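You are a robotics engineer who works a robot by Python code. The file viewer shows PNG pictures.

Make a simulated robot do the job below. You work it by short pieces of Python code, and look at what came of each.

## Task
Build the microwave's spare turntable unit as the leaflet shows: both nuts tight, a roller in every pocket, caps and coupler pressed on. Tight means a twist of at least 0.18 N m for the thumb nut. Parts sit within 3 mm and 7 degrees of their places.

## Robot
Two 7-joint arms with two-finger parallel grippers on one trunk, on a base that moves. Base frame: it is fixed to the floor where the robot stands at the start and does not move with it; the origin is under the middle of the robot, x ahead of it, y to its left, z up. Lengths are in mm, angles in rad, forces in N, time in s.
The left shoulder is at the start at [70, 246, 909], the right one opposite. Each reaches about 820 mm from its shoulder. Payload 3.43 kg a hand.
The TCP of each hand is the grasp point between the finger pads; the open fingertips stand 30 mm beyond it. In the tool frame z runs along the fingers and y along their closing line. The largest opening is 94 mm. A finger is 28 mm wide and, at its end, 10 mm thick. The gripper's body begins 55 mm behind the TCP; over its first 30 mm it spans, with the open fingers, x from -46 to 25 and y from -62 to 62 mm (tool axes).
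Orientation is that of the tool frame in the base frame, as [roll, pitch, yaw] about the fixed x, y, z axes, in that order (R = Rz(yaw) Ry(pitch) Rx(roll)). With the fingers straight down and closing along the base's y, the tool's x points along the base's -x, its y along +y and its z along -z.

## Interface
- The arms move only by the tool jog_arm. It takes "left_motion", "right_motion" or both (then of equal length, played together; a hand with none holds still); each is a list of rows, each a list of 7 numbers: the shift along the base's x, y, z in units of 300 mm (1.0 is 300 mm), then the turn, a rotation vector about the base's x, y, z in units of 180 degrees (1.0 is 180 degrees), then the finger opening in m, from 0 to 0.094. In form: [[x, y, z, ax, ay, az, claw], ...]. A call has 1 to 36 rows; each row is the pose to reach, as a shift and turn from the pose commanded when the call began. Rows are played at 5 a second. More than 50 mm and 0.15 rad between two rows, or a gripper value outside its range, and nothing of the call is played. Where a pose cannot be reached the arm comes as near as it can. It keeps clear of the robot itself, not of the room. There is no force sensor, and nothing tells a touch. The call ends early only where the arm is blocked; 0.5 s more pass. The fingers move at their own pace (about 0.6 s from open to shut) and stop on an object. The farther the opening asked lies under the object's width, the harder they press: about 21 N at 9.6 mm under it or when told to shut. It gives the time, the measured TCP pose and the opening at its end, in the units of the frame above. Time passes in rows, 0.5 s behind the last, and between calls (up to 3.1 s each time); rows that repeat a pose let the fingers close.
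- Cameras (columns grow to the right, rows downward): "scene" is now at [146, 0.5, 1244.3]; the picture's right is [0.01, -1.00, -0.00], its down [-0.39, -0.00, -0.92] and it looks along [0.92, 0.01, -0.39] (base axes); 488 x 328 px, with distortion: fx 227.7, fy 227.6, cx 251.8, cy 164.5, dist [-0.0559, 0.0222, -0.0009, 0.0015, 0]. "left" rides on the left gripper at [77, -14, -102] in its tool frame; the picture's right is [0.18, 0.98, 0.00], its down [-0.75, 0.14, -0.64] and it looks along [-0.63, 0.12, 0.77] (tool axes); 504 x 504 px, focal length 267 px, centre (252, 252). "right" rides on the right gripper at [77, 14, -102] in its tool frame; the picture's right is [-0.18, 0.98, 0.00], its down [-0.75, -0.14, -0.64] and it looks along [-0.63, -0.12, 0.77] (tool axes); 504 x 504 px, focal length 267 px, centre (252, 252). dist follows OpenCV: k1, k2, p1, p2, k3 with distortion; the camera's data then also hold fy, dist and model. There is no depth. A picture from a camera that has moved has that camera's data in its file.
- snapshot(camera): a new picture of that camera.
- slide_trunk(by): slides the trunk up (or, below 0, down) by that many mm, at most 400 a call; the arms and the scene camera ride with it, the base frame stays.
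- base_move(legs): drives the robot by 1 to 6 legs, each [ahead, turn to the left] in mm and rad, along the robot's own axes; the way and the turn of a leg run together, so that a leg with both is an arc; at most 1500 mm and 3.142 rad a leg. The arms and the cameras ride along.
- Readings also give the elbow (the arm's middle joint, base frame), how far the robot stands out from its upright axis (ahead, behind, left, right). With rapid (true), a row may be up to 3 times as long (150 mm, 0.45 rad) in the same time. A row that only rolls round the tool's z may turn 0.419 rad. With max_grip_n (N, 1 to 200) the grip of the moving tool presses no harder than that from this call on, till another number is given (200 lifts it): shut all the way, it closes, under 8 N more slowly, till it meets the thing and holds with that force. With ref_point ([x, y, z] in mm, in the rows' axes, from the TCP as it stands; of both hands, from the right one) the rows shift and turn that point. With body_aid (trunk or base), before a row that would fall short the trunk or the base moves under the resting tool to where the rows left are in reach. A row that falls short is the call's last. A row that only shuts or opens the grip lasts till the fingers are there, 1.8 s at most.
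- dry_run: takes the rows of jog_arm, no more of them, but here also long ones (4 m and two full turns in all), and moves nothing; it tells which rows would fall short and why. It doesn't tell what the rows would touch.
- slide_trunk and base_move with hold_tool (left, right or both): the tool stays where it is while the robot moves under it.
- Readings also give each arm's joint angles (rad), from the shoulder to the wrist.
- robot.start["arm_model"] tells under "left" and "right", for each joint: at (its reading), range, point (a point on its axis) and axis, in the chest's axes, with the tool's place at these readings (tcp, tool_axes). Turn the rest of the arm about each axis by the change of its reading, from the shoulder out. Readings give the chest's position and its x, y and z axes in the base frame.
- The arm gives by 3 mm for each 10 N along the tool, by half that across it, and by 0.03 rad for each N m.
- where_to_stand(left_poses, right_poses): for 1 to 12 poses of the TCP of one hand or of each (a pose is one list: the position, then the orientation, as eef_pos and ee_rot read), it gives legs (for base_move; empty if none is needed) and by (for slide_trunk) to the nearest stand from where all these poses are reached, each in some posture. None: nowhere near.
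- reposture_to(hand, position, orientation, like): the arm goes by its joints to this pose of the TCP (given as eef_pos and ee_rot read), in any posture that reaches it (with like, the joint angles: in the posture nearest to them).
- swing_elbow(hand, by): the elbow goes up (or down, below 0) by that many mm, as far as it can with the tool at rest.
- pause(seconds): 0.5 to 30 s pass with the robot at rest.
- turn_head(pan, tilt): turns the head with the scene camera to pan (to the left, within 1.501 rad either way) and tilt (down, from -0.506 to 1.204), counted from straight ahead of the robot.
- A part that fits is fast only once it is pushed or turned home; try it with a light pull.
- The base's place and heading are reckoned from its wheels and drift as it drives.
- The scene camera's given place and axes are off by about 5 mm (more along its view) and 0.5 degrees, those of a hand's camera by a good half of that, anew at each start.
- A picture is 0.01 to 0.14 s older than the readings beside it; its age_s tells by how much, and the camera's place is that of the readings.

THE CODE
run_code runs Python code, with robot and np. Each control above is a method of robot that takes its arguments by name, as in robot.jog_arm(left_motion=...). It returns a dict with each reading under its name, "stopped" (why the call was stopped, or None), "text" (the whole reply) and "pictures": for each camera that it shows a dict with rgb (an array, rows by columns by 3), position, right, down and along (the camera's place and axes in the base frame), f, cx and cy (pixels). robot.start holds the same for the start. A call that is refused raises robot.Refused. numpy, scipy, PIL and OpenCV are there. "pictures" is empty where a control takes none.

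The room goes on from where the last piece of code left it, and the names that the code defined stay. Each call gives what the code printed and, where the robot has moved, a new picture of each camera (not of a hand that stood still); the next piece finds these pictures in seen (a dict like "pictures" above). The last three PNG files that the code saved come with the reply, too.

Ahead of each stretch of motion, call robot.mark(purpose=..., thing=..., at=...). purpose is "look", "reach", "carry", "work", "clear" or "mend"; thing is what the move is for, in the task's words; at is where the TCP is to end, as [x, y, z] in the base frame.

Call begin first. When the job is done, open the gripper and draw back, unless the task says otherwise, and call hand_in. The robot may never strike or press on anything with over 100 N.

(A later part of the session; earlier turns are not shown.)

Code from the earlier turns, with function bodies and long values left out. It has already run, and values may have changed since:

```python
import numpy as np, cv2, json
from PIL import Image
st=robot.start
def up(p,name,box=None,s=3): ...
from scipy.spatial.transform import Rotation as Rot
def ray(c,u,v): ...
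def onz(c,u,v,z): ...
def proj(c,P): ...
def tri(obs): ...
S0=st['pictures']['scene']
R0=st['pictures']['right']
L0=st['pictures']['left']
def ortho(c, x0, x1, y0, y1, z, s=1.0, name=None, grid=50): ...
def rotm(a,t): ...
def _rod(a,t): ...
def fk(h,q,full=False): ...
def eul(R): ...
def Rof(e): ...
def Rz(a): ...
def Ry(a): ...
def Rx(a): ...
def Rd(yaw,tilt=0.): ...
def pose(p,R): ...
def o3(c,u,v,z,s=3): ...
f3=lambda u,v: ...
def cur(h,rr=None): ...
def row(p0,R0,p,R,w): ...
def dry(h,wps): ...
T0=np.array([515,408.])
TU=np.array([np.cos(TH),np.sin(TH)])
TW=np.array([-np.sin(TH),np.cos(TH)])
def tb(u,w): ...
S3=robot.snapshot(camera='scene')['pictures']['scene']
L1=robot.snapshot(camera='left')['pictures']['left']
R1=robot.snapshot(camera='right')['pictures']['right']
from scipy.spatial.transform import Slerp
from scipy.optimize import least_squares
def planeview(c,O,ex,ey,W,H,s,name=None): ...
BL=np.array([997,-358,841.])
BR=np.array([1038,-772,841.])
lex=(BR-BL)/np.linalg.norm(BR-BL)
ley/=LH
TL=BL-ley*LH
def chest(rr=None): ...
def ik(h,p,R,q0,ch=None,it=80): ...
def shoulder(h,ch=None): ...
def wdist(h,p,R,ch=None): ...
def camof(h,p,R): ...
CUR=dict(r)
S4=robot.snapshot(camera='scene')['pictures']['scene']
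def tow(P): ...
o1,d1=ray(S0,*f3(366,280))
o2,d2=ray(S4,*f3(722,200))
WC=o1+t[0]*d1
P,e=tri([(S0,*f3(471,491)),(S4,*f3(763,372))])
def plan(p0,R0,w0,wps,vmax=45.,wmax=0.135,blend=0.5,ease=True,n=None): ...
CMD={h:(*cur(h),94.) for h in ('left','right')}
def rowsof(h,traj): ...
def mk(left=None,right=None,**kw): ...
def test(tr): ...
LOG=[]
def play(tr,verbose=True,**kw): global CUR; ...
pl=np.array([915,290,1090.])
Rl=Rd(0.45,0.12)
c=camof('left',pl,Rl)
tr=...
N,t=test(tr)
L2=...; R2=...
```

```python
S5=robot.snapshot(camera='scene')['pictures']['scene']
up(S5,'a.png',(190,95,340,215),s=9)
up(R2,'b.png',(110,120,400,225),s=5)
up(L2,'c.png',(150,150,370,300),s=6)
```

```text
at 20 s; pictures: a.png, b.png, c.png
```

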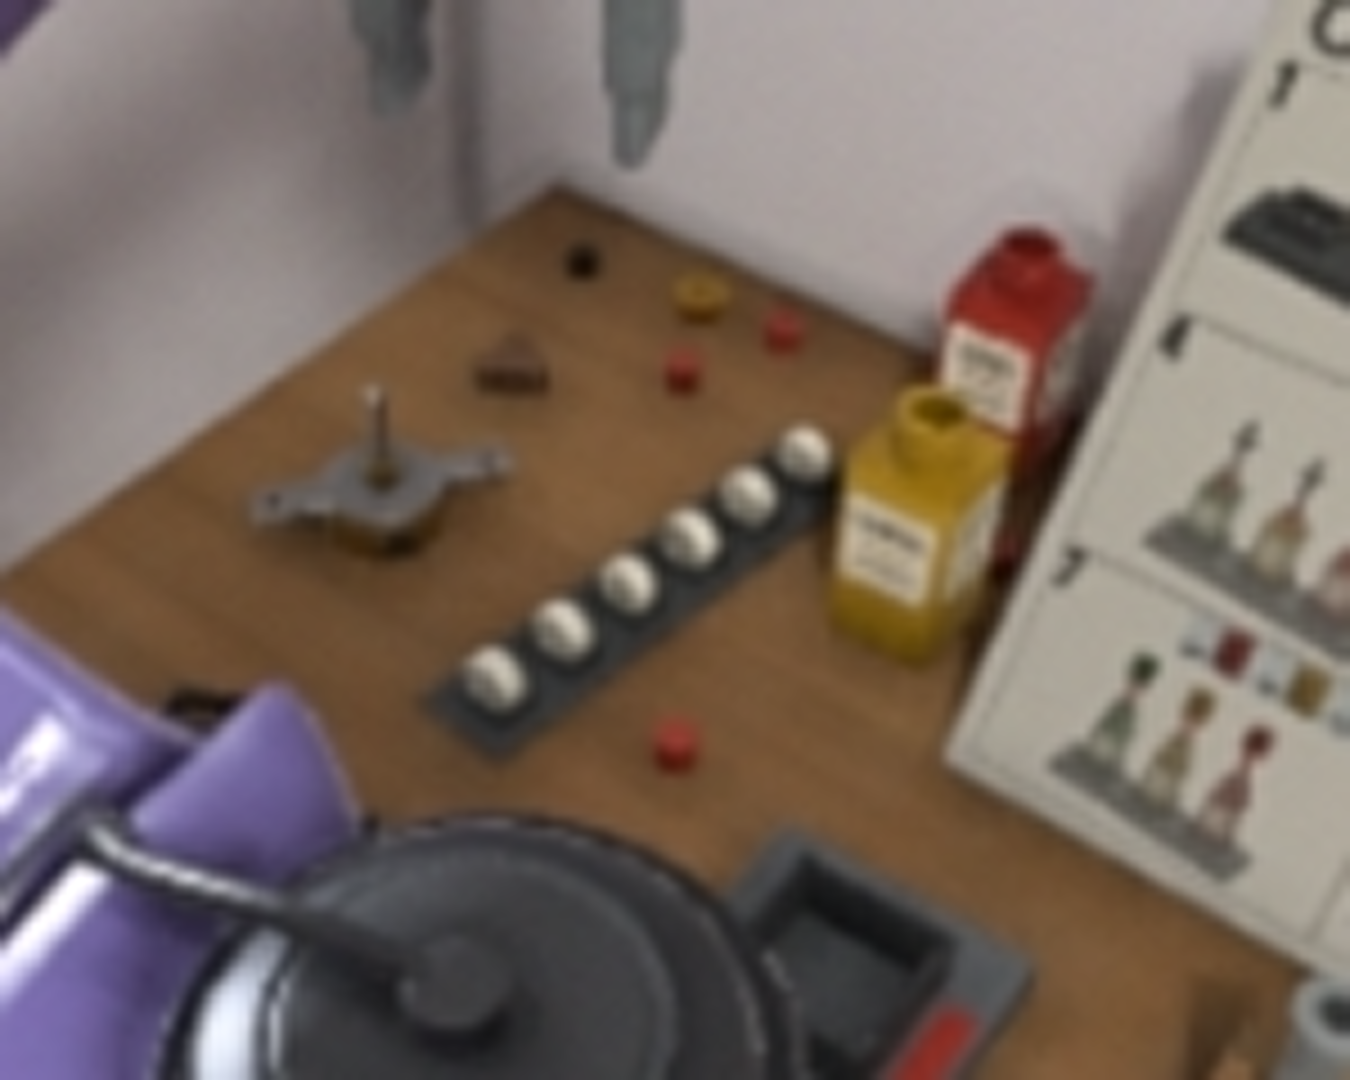

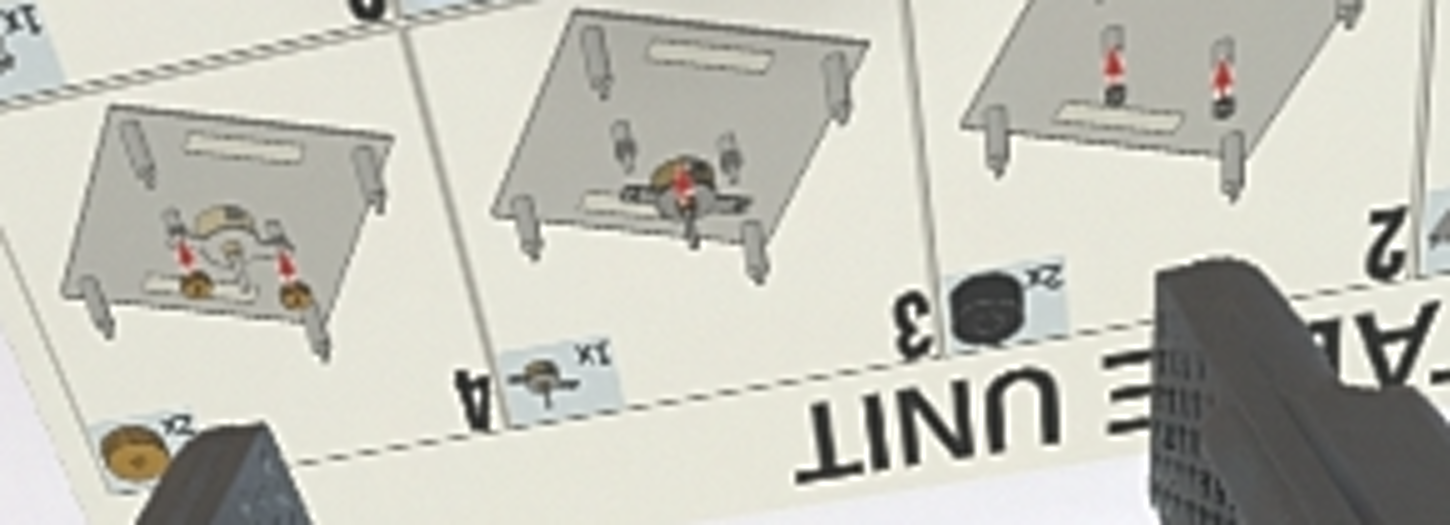

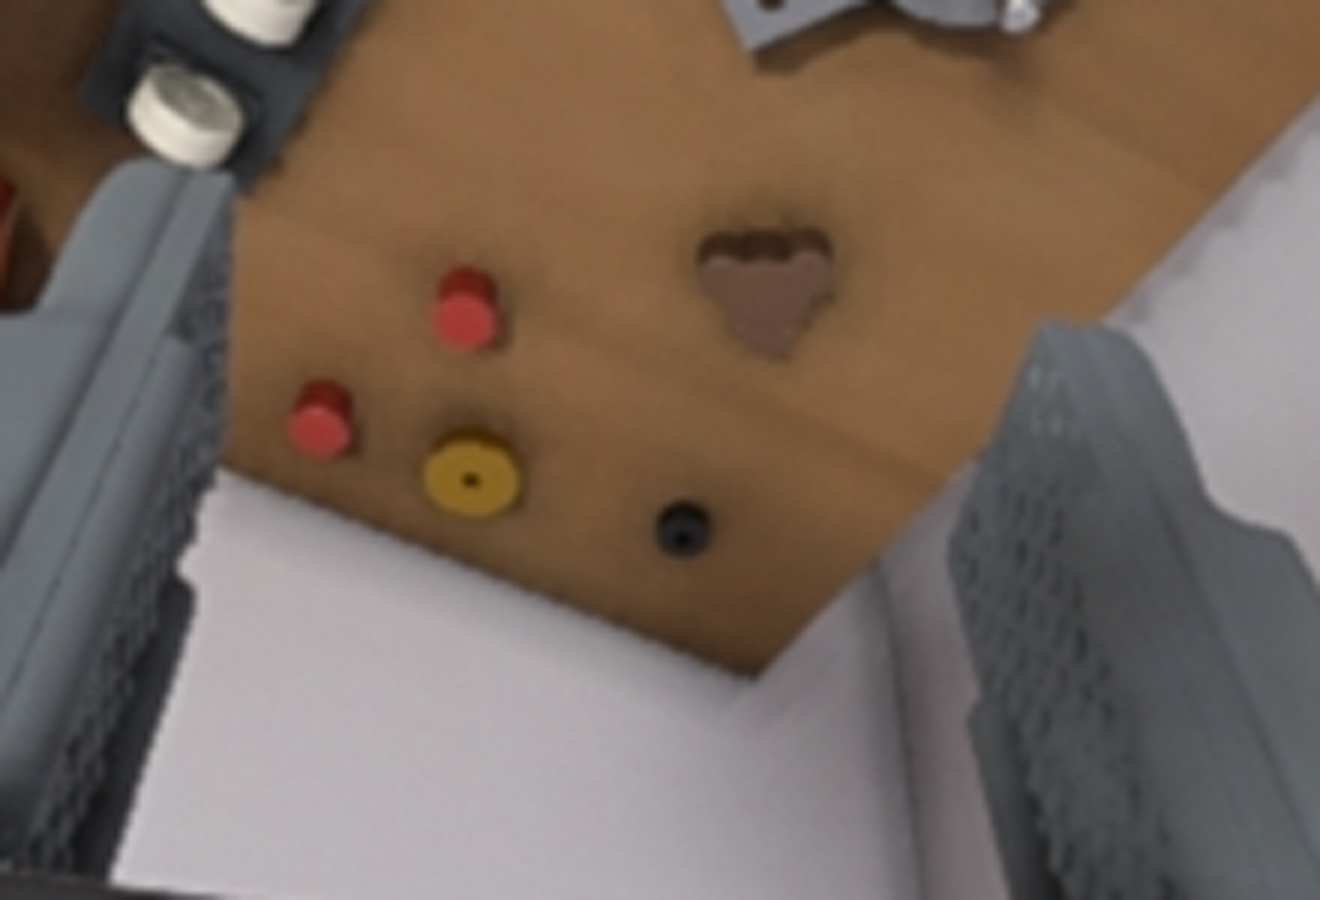

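```python
def camR(c): return np.array([c['right'],c['down'],c['along']]).T
def rel(h,c,rr):
    p,R=cur(h,rr);return R.T@(c['position']-p),R.T@camR(c)
for h,c,rr in (('left',L0,st),('left',L2,CUR),('right',R0,st),('right',R2,CUR)):
    t,M=rel(h,c,rr);print(h,t,M.T.ravel().round(4))
for h in ('left','right'):
    cp,cR=chest();p,R=fk(h,CUR[h+'_joint angles']);print(h,cp+cR@p-cur(h)[0],Rot.from_matrix(cR@R@cur(h)[1].T).as_rotvec())
fa=lambda u,v:(60+(u+.5)/4-.5,(v+.5)/4-.5)
fb=lambda u,v:(280+(u+.5)/4-.5,(v+.5)/4-.5)
for nm,a,b,s in (('pinFL',(408,90),(478,299),(830,675)),('pinFR',(73,434),(138,682),(965,549)),('pinBL',(733,568),(730,583),(677,546)),('studL',(502,425),(491,545),(787,582)),('studR',(360,548),(343,689),(847,534)),
                 ('cFL',(449,0),(432,212),(827,738)),('cFR',(72,398),(72,650),(980,584)),('cBL',(793,546),(719,540),(657,580))):
    print(nm,tri([(L1,*fa(*a)),(R1,*fb(*b)),(S3,*f3(*s))]))
fc=lambda u,v:(190+(u+.5)/9-.5,95+(v+.5)/9-.5)
for nm,a,b in (('spacerB',(791,718),(583,258)),('nutB',(685,689),(703,293)),('cap1',(551,22),(676,738)),('cap2',(682,607),(684,365)),('cap3',(610,662),(783,325)),('coupler',(832,597),(512,360)),('shaft',(960,457),(372,395)),('earA',(1059,346),(273,500)),('earB',(835,448),(490,461)),('ybottle',(288,440),(937,410)),('rbottle',(322,697),(1028,243))):
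    P,e=tri([(L2,*f3(*a)),(S5,*fc(*b))]);print(nm,P,e,tow(P))
```

```text
left [  77.39   -16.186 -100.787] [ 0.185  0.983  0.001 -0.755  0.143 -0.64  -0.629  0.117  0.768]
left [  78.196  -13.603 -102.574] [ 0.184  0.983 -0.    -0.753  0.141 -0.643 -0.632  0.118  0.766]
right [  77.88    14.082 -102.128] [-0.183  0.983 -0.001 -0.753 -0.141 -0.643 -0.632 -0.117  0.766]
right [  78.239   13.471 -102.707] [-0.185  0.983 -0.001 -0.754 -0.142 -0.642 -0.631 -0.117  0.767]
left [-1.543  2.612 -0.279] [ 0.001 -0.     0.   ]
right [-2.535  0.764 -0.657] [-0.001  0.001 -0.   ]
pinFL (array([ 727.972, -464.646,  901.294]), [0.9, 0.58, 1.16])
pinFR (array([ 753.755, -665.649,  896.596]), [1.02, 1.89, 1.48])
pinBL (array([ 926.8  , -438.828,  899.853]), [1.26, 1.13, 1.76])
studL (array([ 834.084, -505.027,  883.899]), [2.73, 1.62, 1.2])
studR (array([ 847.05 , -595.579,  880.298]), [2.05, 1.35, 0.88])
cFL (array([ 706.645, -447.945,  840.274]), [1.03, 1.18, 1.95])
cFR (array([ 737.682, -688.273,  839.139]), [0.76, 2.26, 2.88])
cBL (array([ 945.636, -417.961,  841.074]), [2.77, 1.17, 3.41])
spacerB [1101.742  448.131  834.263] [1.17, 1.17] [586.643 -41.551 834.263]
nutB [1113.228  380.297  843.944] [1.16, 1.16] [ 588.62  -110.322  843.944]
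cap1 [900.954 195.248 850.039] [0.58, 0.58] [ 352.754 -264.175  850.039]
cap2 [1065.47   347.67   845.979] [0.65, 0.65] [ 536.801 -136.017  845.979]
cap3 [1118.481  335.47   847.52 ] [1.36, 1.36] [ 587.612 -155.444  847.52 ]
coupler [1016.294  407.224  841.688] [0.67, 0.67] [496.352 -70.224 841.688]
shaft [910.732 375.245 900.321] [0.13, 0.13] [387.377 -87.269 900.321]
earA [868.006 391.294 860.763] [0.48, 0.48] [347.287 -65.455 860.763]
earB [950.965 351.623 855.941] [0.27, 0.27] [ 423.949 -116.238  855.941]
ybottle [1019.766  183.981  945.012] [1.02, 1.02] [ 468.86  -291.795  945.012]
rbottle [1123.642  222.147  947.534] [0.86, 0.86] [ 577.021 -268.39   947.534]
at 20 s; pictures: none, as the robot has not moved
```

```python
for i in range(3):
    for h in ('left','right'):
        s=robot.snapshot(camera=h);c=s['pictures'][h]
        print(h,s.get('clock'),s.get(h+'_eef_pos'),s.get(h+'_ee_rot'),c['position'],c['along'],s.get('chest position'),s.get('robot x, y, heading'))
print(s.keys());print(s['text'])
print(CUR['text'])
print({h:CUR['pictures'][h]['position'] for h in CUR['pictures']},{h:seen[h]['position'] for h in seen})
```

```text
left None None None [ 839.   238.4 1184.9] [ 0.596  0.418 -0.686] None None
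right None None None [ 846.6 -608.8 1150.6] [ 0.999 -0.017 -0.032] None None
left None None None [ 839.   238.4 1184.9] [ 0.596  0.418 -0.686] None None
right None None None [ 846.6 -608.8 1150.6] [ 0.999 -0.017 -0.032] None None
left None None None [ 839.   238.4 1184.9] [ 0.596  0.418 -0.686] None None
right None None None [ 846.6 -608.8 1150.6] [ 0.999 -0.017 -0.032] None None
dict_keys(['stopped', 'text', 'taken', 'pictures'])
taken
clock: 19.6
left_eef_pos: [914.0, 289.6, 1092.3]
left_ee_rot: [-3.139, 0.119, -2.69]
left_width: 70.3
left_joint angles: [1.642, 2.421, 2.032, 1.864, -0.482, -2.587, 1.58]
left_elbow: [601.1, 283.5, 1119.3]
right_eef_pos: [976.1, -609.2, 1141.6]
right_ee_rot: [-3.141, 0.85, -3.04]
right_width: 94.0
right_joint angles: [1.682, 0.346, 1.857, 1.086, -1.283, -1.243, 0.34]
right_elbow: [516.1, -626.0, 1158.1]
left joints allow a turn about the tool's z of: [4.712, -1.745]
right joints allow a turn about the tool's z of: [3.665, -3.316]
trunk travel left (down, up): [-698.0, 142.0]
robot x, y, heading: [426.8, -160.3, -0.647]
stands out: [769.0, 272.0, 695.0, 394.0]
chest position: [426.8, -160.1, 1118.4]
chest axes: [[0.7976, -0.6032, -0.0002], [0.6032, 0.7976, -0.0001], [0.0003, 0.0, 1.0]]
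head pan, tilt: [1.45, 0.801]
{} {'scene': array([ 525.7, -131.8, 1418.4]), 'right': array([ 846.6, -608.8, 1150.6]), 'left': array([ 839. ,  238.4, 1184.9])}
at 20 s; pictures: none, as the robot has not moved
```

```python
V={}  # views: name -> dict(cam, hand, p, R, w, cmd)
def grab(name,h):
    c=robot.snapshot(camera=h)['pictures'][h]
    d=dict(c);d['hand']=h
    if h!='scene':
        d['p'],d['R']=cur(h);d['w']=CUR[h+'_width'];d['cmd']=CMD[h];d['q']=CUR[h+'_joint angles'];d['ch']=chest()
    V[name]=d;return d
grab('L2','left');grab('R2','right')
def tipat(P,R,d=30.): return np.array(P,float)-d*R[:,2]
RB=Rd(0.45,0.38)
tr=mk(left=[(tipat([1098,445,840],RB,125),RB,45)],right=[([805,-560,1000],Rd(0.13,0.0),70)])
N,t=test(tr);print(N,t,tr['left'][-1][0])
if 'every row' in t:
    robot.mark(purpose="reach",thing="spacers",at=[805,-560,1000])
    play(tr)
    grab('L3','left');grab('R3','right')
    up(V['R3'],'a.png',(0,0,504,300),s=3);up(V['L3'],'b.png',(0,0,504,300),s=3)
    for n in ('L3','R3'):
        c=V[n];print(n,c['R'].T@(c['position']-c['p']))
```

```text
9 every row is in reach [1056.251  424.833  956.083]
left pos [1055.4  425.4  956.5] err [-0.9  0.6  0.4] rot err [-0.001  0.003 -0.005] w 45.5 q [2.367, 2.168, 1.515, 1.26, -1.597, -1.965, 0.698] elbow [711.5, 252.0, 1015.5] chest z 1115.6 t 22.1
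right pos [ 805.5 -559.  1001.1] err [0.5 1.  1.1] rot err [ 0.003 -0.001 -0.   ] w 70.2 q [1.789, 0.482, 1.494, 1.477, -0.735, -1.969, 0.86] elbow [480.6, -649.0, 1170.1] chest z 1115.6 t 22.1
L3 [  77.026  -15.127 -102.244]
R3 [  78.619   12.945 -102.345]
at 22 s; pictures: scene, right, left, a.png, b.png
```

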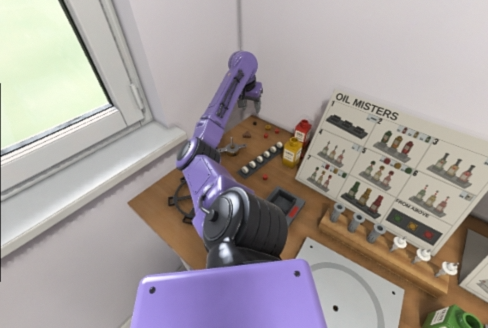

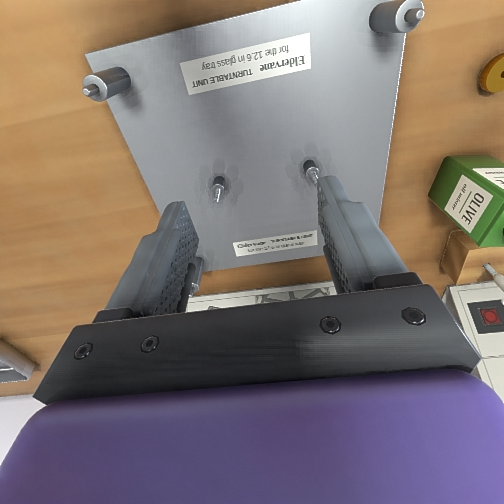

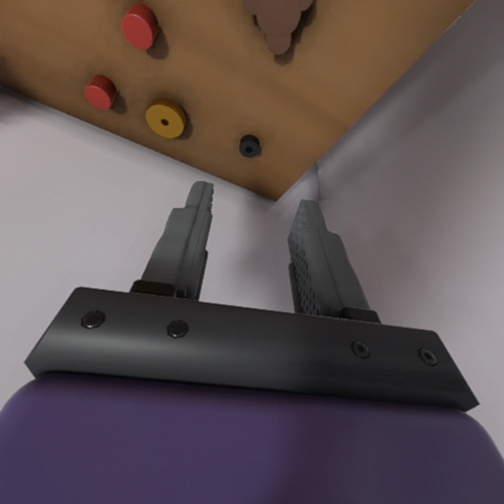

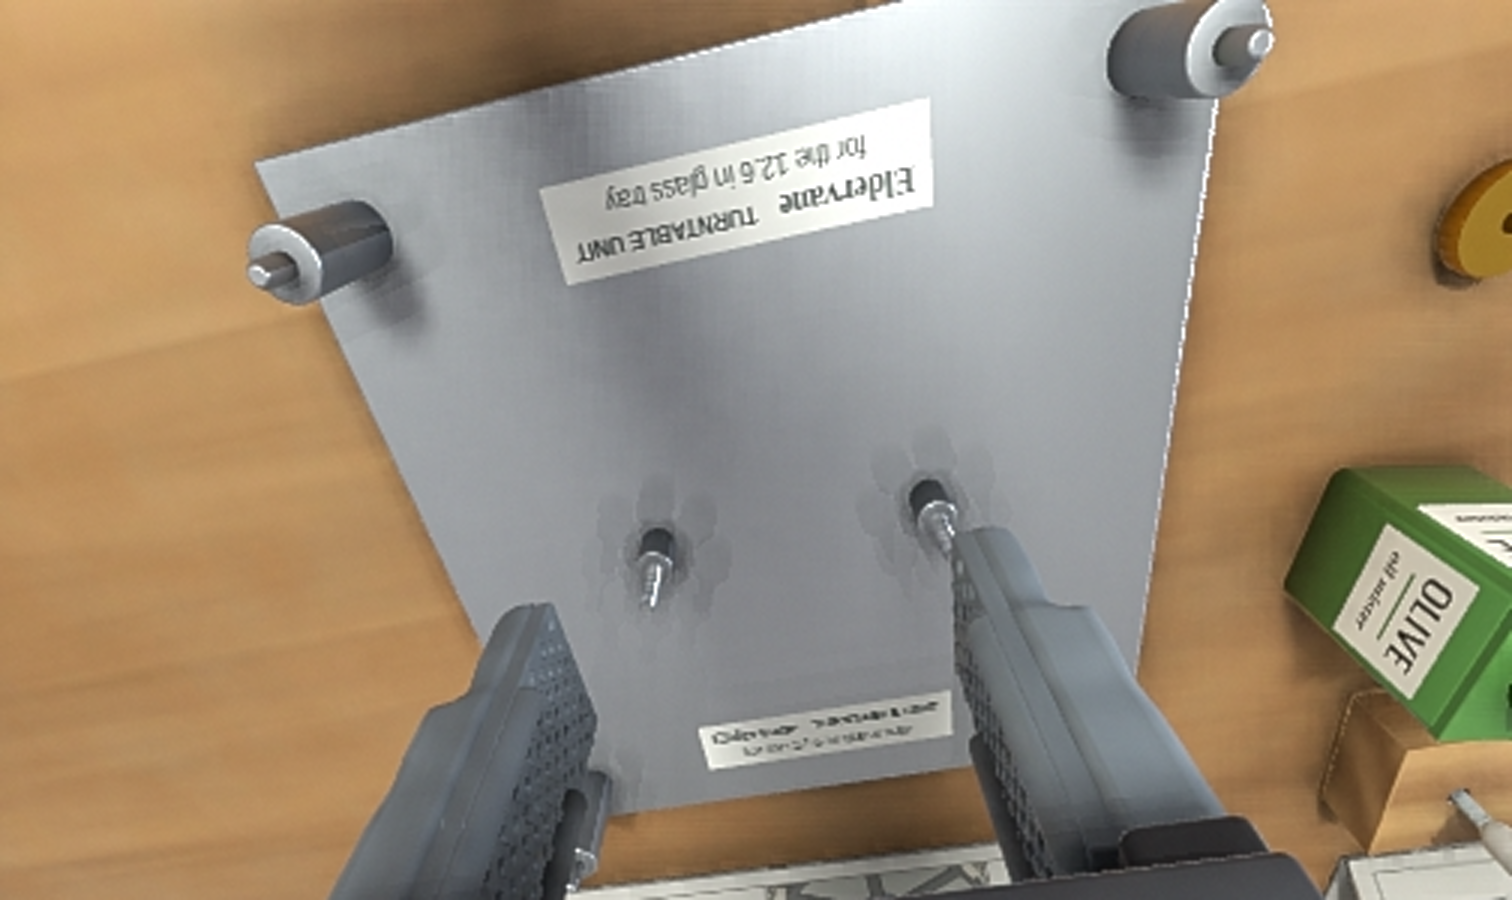

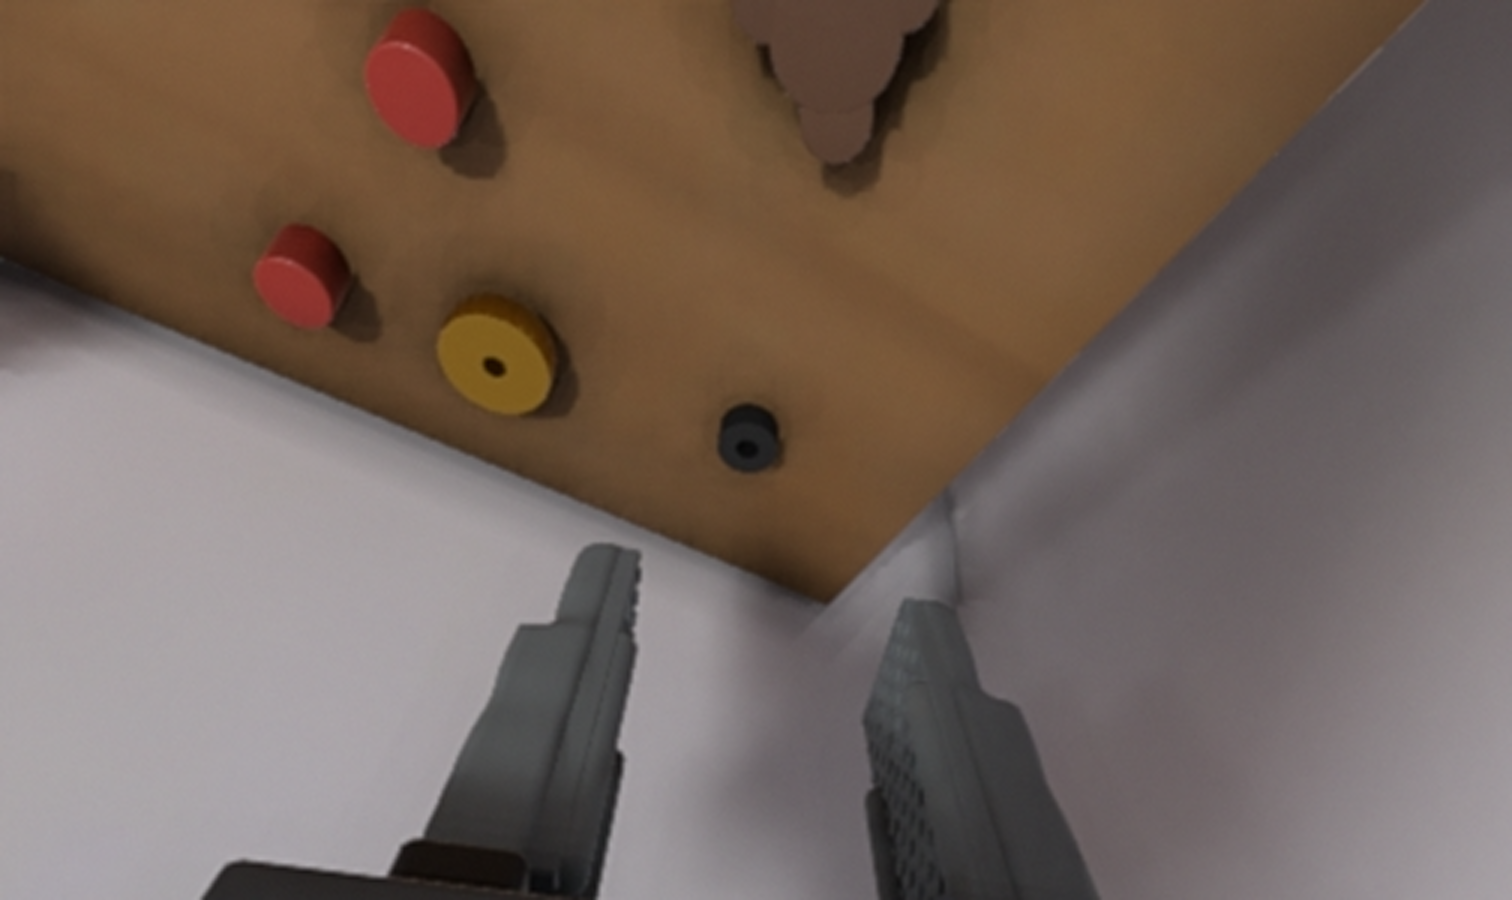

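```python
for n in ('L2','L3','R2','R3'):
    c=V[n];pc,Rc,_=c['cmd'];print(n,Rc.T@(c['position']-pc),c['R'].T@(c['position']-c['p']),Rot.from_matrix((Rc.T@camR(c))@(c['R'].T@camR(c)).T).as_rotvec().round(4), Rot.from_matrix(c['R'].T@camR(c)).as_rotvec().round(4))
def draw(c,name,box=None,s=4,pts=(),lines=(),gain=1.,grid=False):
    im=c['rgb'];box=box or (0,0,im.shape[1],im.shape[0])
    box=(max(0,int(box[0])),max(0,int(box[1])),min(im.shape[1],int(box[2])),min(im.shape[0],int(box[3])))
    im=cv2.resize(im[box[1]:box[3],box[0]:box[2]],None,fx=s,fy=s,interpolation=cv2.INTER_CUBIC)
    if gain!=1: im=(255*(im/255.)**(1/gain)).astype(np.uint8)
    im=np.ascontiguousarray(im)
    T=lambda uv:(np.atleast_2d(uv)-box[:2]+.5)*s-.5
    for uv in pts:
        for a in T(uv): cv2.drawMarker(im,tuple(int(round(x)) for x in a),(255,0,255),cv2.MARKER_CROSS,9,1)
    for i,uv in enumerate(lines):
        col=[(0,255,0),(255,0,255),(0,255,255),(255,128,0)][i%4]
        cv2.polylines(im,[(T(uv)*16).round().astype(np.int32)],False,col,1,cv2.LINE_AA,4)
    if grid:
        st_=10 if s>=4 else 20
        for u in range(int(np.ceil(box[0]/st_)*st_),box[2],st_):
            x=int(T([u,0])[0,0]);cv2.line(im,(x,0),(x,6),(255,0,0),1);cv2.putText(im,str(u),(x-12,18),0,.38,(255,0,0),1)
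        for v in range(int(np.ceil(box[1]/st_)*st_),box[3],st_):
            y=int(T([0,v])[0,1]);cv2.line(im,(0,y),(6,y),(255,0,0),1);cv2.putText(im,str(v),(8,y+4),0,.38,(255,0,0),1)
    if name: Image.fromarray(im).save(name)
    return im
def toolcam(h,t=None,M=None):
    c=V['L3' if h=='left' else 'R3']
    M=c['R'].T@camR(c) if M is None else M
    t={'left':np.array([77.5,-15,-102.]),'right':np.array([78.2,13.5,-102.4])}[h] if t is None else t
    return dict(position=t,right=M[:,0],down=M[:,1],along=M[:,2],f=267.4,cx=252.,cy=252.)
def fingers(tc,w):
    return [proj(tc,[[14,s*w/2,-20],[14,s*w/2,30],[-14,s*w/2,30],[-14,s*w/2,-20]]) for s in (-1,1)]
draw(V['R3'],'a.png',(130,160,380,300),6,lines=fingers(toolcam('right'),70.2),grid=True)
draw(V['L3'],'b.png',(130,160,380,300),6,lines=fingers(toolcam('left'),45.5),grid=True,gain=1.3)
draw(V['R2'],'c.png',(130,160,380,300),6,lines=fingers(toolcam('right'),94),grid=True,gain=1.3);
```

```text
L2 [  78.864  -13.406 -105.097] [  78.196  -13.603 -102.574] [ 0.002  0.001 -0.002] [-0.581 -0.482  1.325]
L3 [  77.121  -13.716 -103.076] [  77.026  -15.127 -102.244] [0.001 0.003 0.005] [-0.581 -0.48   1.325]
R2 [  76.276   14.013 -102.888] [  78.239   13.471 -102.707] [-0.001 -0.    -0.001] [-0.506 -0.608  1.677]
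R3 [  78.091   13.638 -103.4  ] [  78.619   12.945 -102.345] [-0.003 -0.001  0.   ] [-0.507 -0.613  1.677]
at 22 s; pictures: a.png, b.png, c.png
```

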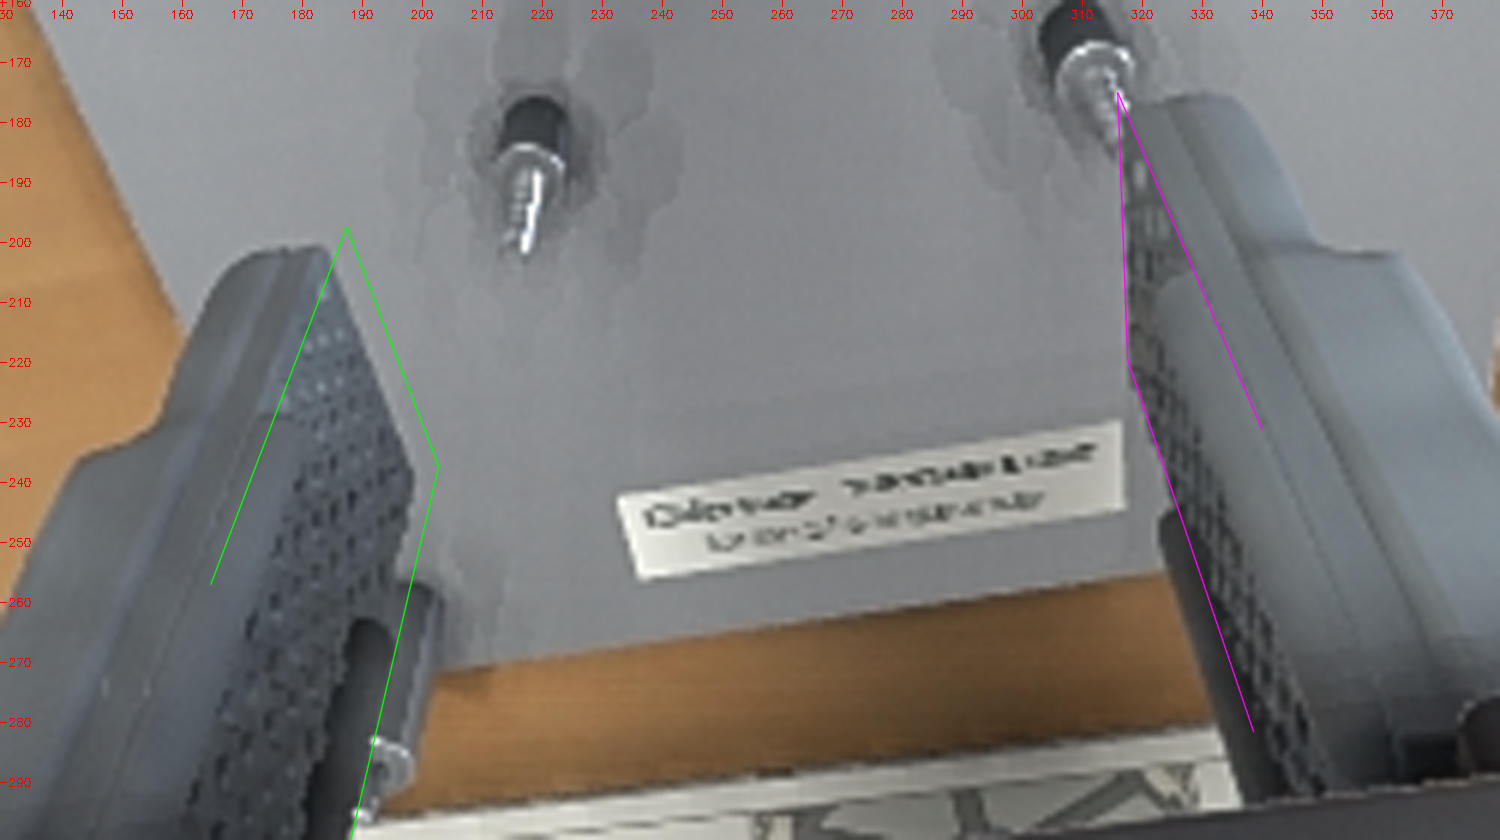

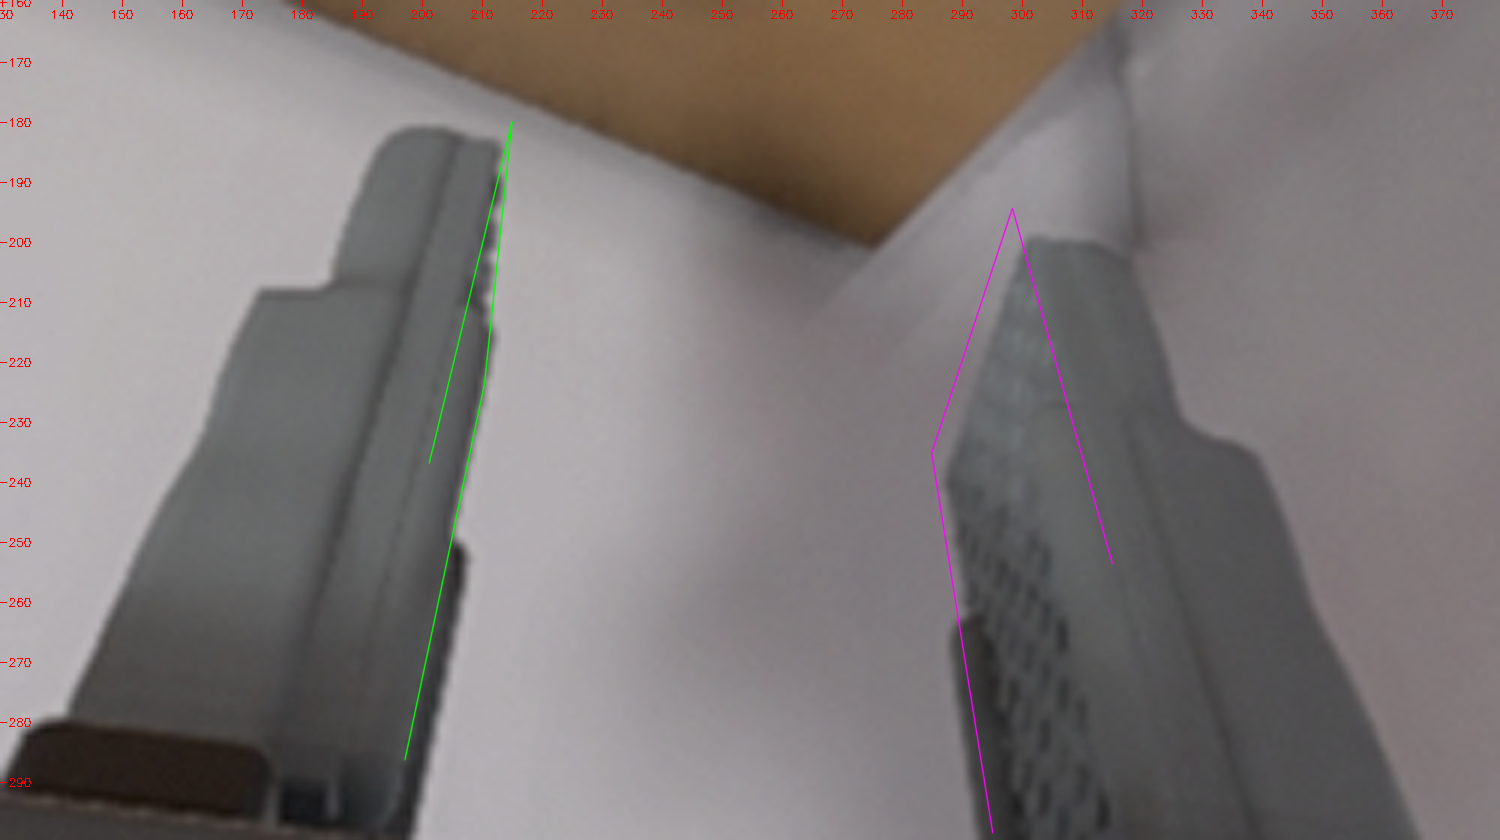

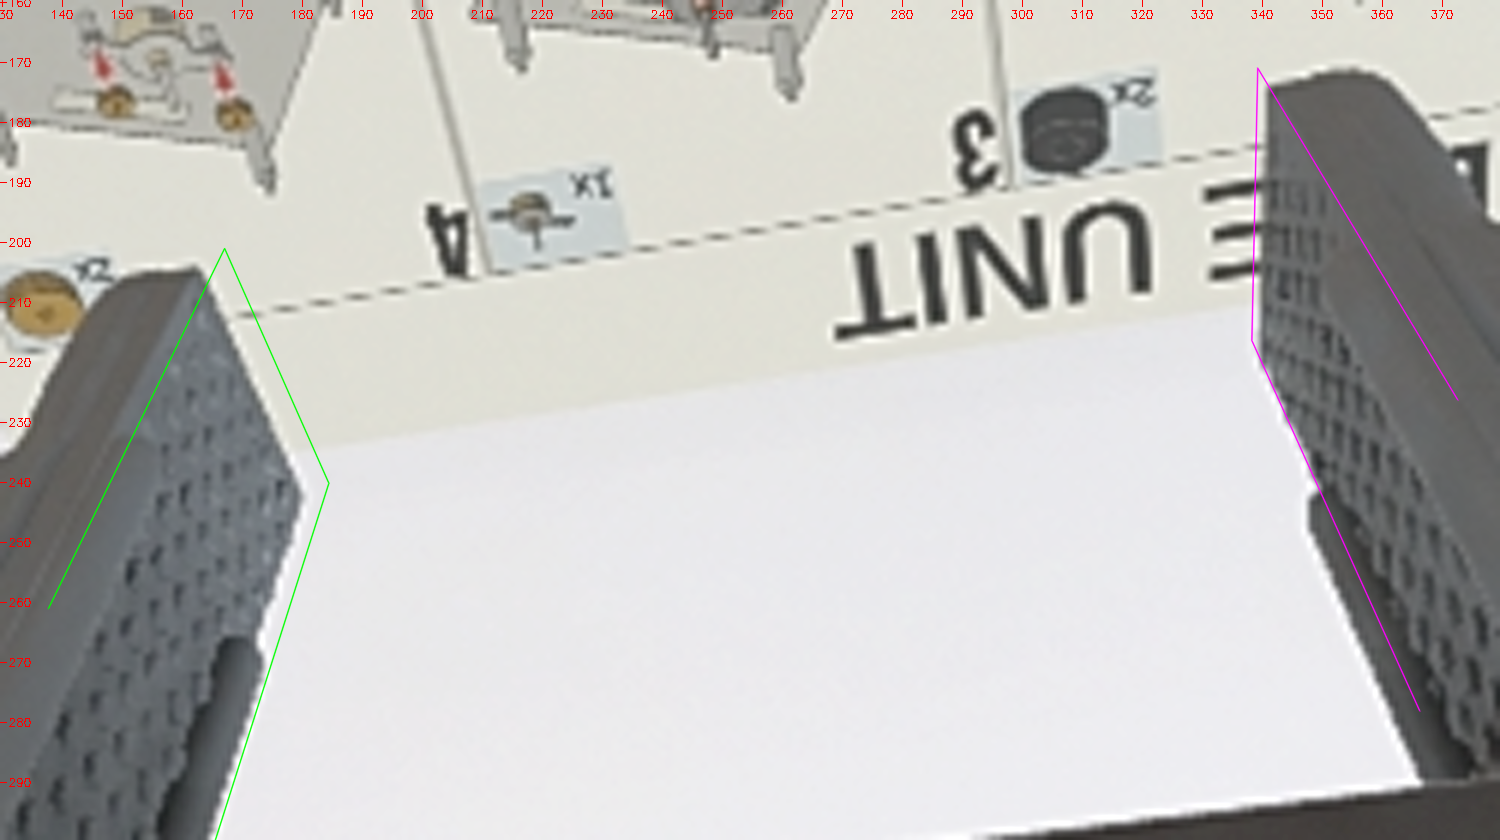

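```python
import time
for n,c,h in (('L1',L1,'left'),('R1',R1,'right'),('S3',S3,'scene'),('S5',S5,'scene')):
    d=dict(c);d['hand']=h;V[n]=d
V['L1'].update(p=np.array([862.4,-387.0,1301.8]),R=Rof([-3.142,0,2.494]),w=93.8)
V['R1'].update(p=np.array([558.9,-642.5,1331.0]),R=Rof([-3.141,0.001,2.495]),w=94.)
for n in ('L1','R1'): c=V[n];print(n,c['R'].T@(c['position']-c['p']),Rot.from_matrix(c['R'].T@camR(c)).as_rotvec().round(4))
from scipy.ndimage import map_coordinates,gaussian_filter1d
def samp(c,uv):
    im=c['rgb'].astype(np.float32);uv=np.asarray(uv)
    return np.stack([map_coordinates(im[...,k],[uv[...,1],uv[...,0]],order=1,mode='nearest') for k in range(3)],-1)
def edges(c,uv,nrm,rad=3.,col=None,sig=0.6):
    """search along normals for the strongest edge; col: colour direction expected to RISE along the normal"""
    t=np.arange(-rad-1.5,rad+1.5+1e-6,0.25);tg=np.stack([-nrm[:,1],nrm[:,0]],1)
    S=np.mean([samp(c,uv[:,None]+k*tg[:,None]+t[None,:,None]*nrm[:,None]) for k in (-.6,0,.6)],0)
    G=gaussian_filter1d(S,sig*4,axis=1,order=1)*4
    g=np.linalg.norm(G,axis=2) if col is None else G@(np.array(col,float)/np.linalg.norm(col))
    g0=g.copy();g[:,np.abs(t)>rad]=-1e9;i=g.argmax(1);k=np.arange(len(i))
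    a,b,d=g0[k,i-1],g0[k,i],g0[k,i+1];den=a-2*b+d
    off=np.clip(np.where(den<-1e-6,0.5*(a-d)/np.where(den<-1e-6,den,-1),0),-1,1)
    ok=(b>=a)&(b>=d)&(uv[:,0]>1)&(uv[:,1]>1)&(uv[:,0]<c['rgb'].shape[1]-2)&(uv[:,1]<c['rgb'].shape[0]-2)
    return uv+(t[i]+off*.25)[:,None]*nrm,np.where(ok,b,0)
def fitline(c,a,b,rad=2.,col=None,trim=(.12,.88),n=30):
    a=np.array(a,float);b=np.array(b,float)
    for it in range(2):
        d=(b-a)/np.linalg.norm(b-a);nr=np.array([-d[1],d[0]])
        s=np.linspace(*trim,n);e,g=edges(c,a+s[:,None]*(b-a),np.tile(nr,(n,1)),rad if it==0 else min(rad,1.5),col)
        k=g>0.4*np.median(g[g>0]);y=(e-a)@nr
        f=least_squares(lambda x:(x[0]+x[1]*s-y)[k],[0,0],loss='soft_l1',f_scale=.2).x
        a,b=a+f[0]*nr,b+(f[0]+f[1])*nr
    return a,b
def isect(l1,l2):
    t=np.linalg.solve(np.array([l1[1]-l1[0],l2[0]-l2[1]]).T,l2[0]-l1[0]);return l1[0]+t[0]*(l1[1]-l1[0])
def quad(c,pts,rad=1.5):
    pts=np.array(pts,float);cen=pts.mean(0);ls=[]
    for i in range(4):
        a,b=pts[i],pts[(i+1)%4];d=b-a;nr=np.array([-d[1],d[0]]);sg=1 if nr@(cen-a)>0 else -1
        ls.append(fitline(c,a,b,rad,col=[sg,sg,sg*.5]))
    return np.array([isect(ls[i-1],ls[i]) for i in range(4)])
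OBS=[]
def add(v,names,uvs):
    global OBS
    for n,uv in zip(names,np.atleast_2d(uvs)):
        OBS=[o for o in OBS if (o[0],o[1])!=(v,n)];OBS.append((v,n,np.array(uv,float)))
LF=['lf_FL','lf_FR','lf_BR','lf_BL'];LB=['lb_FL','lb_FR','lb_BR','lb_BL']
add('R3',LF,quad(V['R3'],[f3(930,97),f3(540,189),f3(569,286),f3(934,205)]))
add('R3',LB,quad(V['R3'],[f3(950,690),f3(698,729),f3(709,771),f3(952,735)]))
add('R1',LF,quad(V['R1'],[fb(336,388),fb(185,562),fb(213,588),fb(365,417)]))
add('R1',LB,quad(V['R1'],[fb(556,605),fb(403,743),fb(424,766),fb(579,628)]))
add('L1',LB,quad(V['L1'],[fa(633,560),fa(483,664),fa(509,699),fa(657,595)]))
for n in LF+LB: print(n,tri([(V[v],*uv) for v,m,uv in OBS if m==n]))
```

```text
L1 [  77.319  -14.935 -102.606] [-0.581 -0.481  1.324]
R1 [  76.36    13.763 -102.785] [-0.507 -0.609  1.675]
lf_FL (array([ 731.237, -515.461,  850.686]), [0.88, 0.88])
lf_FR (array([ 744.64 , -615.308,  846.745]), [0.9, 0.9])
lf_BR (array([ 766.58 , -612.094,  848.119]), [0.77, 0.77])
lf_BL (array([ 752.842, -512.667,  851.991]), [0.97, 0.97])
lb_FL (array([ 914.159, -491.164,  843.669]), [1.05, 1.13, 0.19])
lb_FR (array([ 927.54, -592.74,  843.01]), [0.61, 0.57, 0.06])
lb_BR (array([ 950.384, -589.668,  843.031]), [0.39, 0.39, 0.03])
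lb_BL (array([ 937.27 , -488.322,  843.268]), [0.96, 1.06, 0.15])
at 22 s; pictures: none, as the robot has not moved
```

```python
robot.mark(purpose="reach",thing="near spacer",at=[691,-589,868])
tr=mk(right=[([715,-585,975],Rd(0.13,0.),45),([691,-589,925],Rd(0.13,0.0),36)])
play(tr);grab('R4','right')
draw(V['R4'],'a.png',(0,0,504,320),3,grid=True);
```

```text
right pos [ 691.7 -588.7  925.4] err [0.7 0.3 0.4] rot err [0.002 0.001 0.002] w 36.4 q [1.681, 0.897, 1.452, 1.939, -0.941, -1.831, 0.836] elbow [371.8, -687.0, 1134.2] chest z 1114.5 t 24.1
at 24 s; pictures: scene, right, a.png
```

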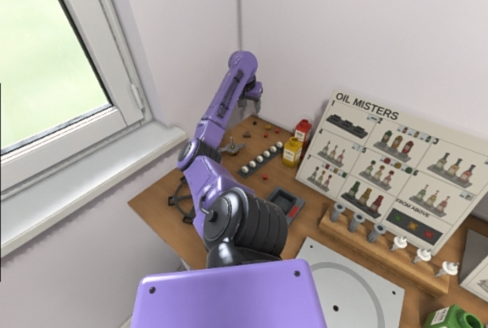

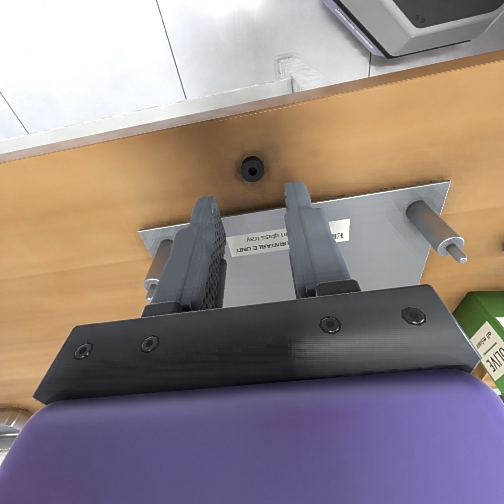

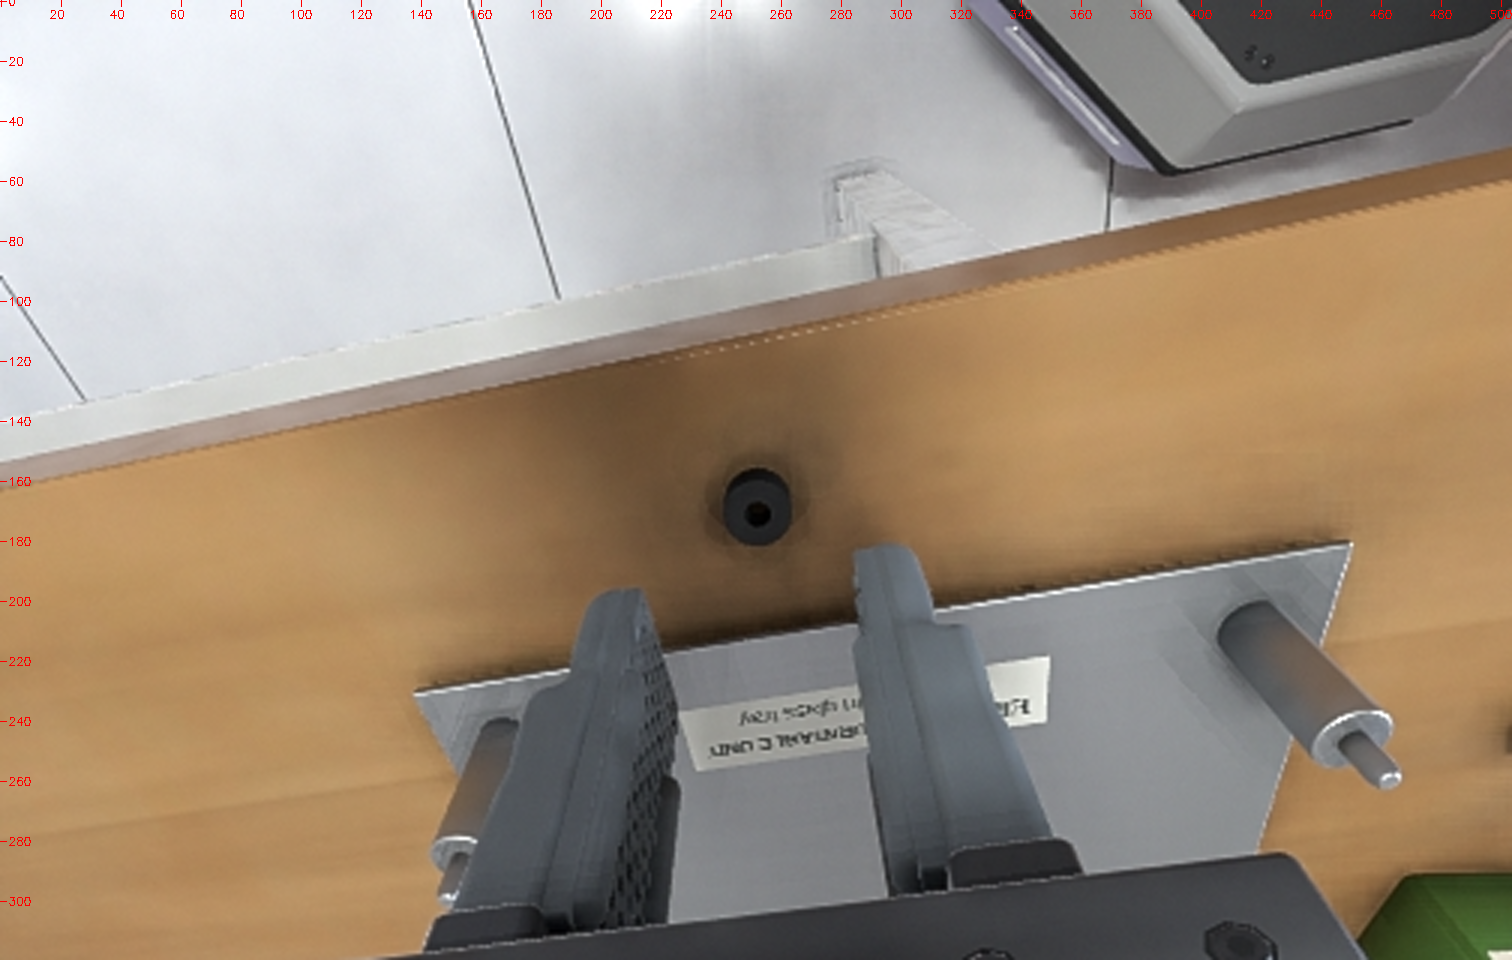

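```python
def mosaic(ims,name,cols=3):
    H=max(i.shape[0] for i in ims);W=max(i.shape[1] for i in ims);rows=int(np.ceil(len(ims)/cols))
    M=np.full((rows*(H+4),cols*(W+4),3),255,np.uint8)
    for k,i in enumerate(ims): M[(k//cols)*(H+4):(k//cols)*(H+4)+i.shape[0],(k%cols)*(W+4):(k%cols)*(W+4)+i.shape[1]]=i
    Image.fromarray(M).save(name)
def tipviews(ns,name):
    ims=[]
    for s in (0,1):
        for n in ns:
            c=V[n];f=fingers(toolcam(c['hand']),c['w'])[s];m=(f[1]+f[2])/2
            ims.append(draw(c,None,(m[0]-30,m[1]-30,m[0]+30,m[1]+42),8,grid=True,gain=1.4))
    mosaic(ims,name,len(ns))
tipviews(['R2','R3','R4'],'a.png');tipviews(['L1','L2','L3'],'b.png')
```

```text
at 24 s; pictures: a.png, b.png
```

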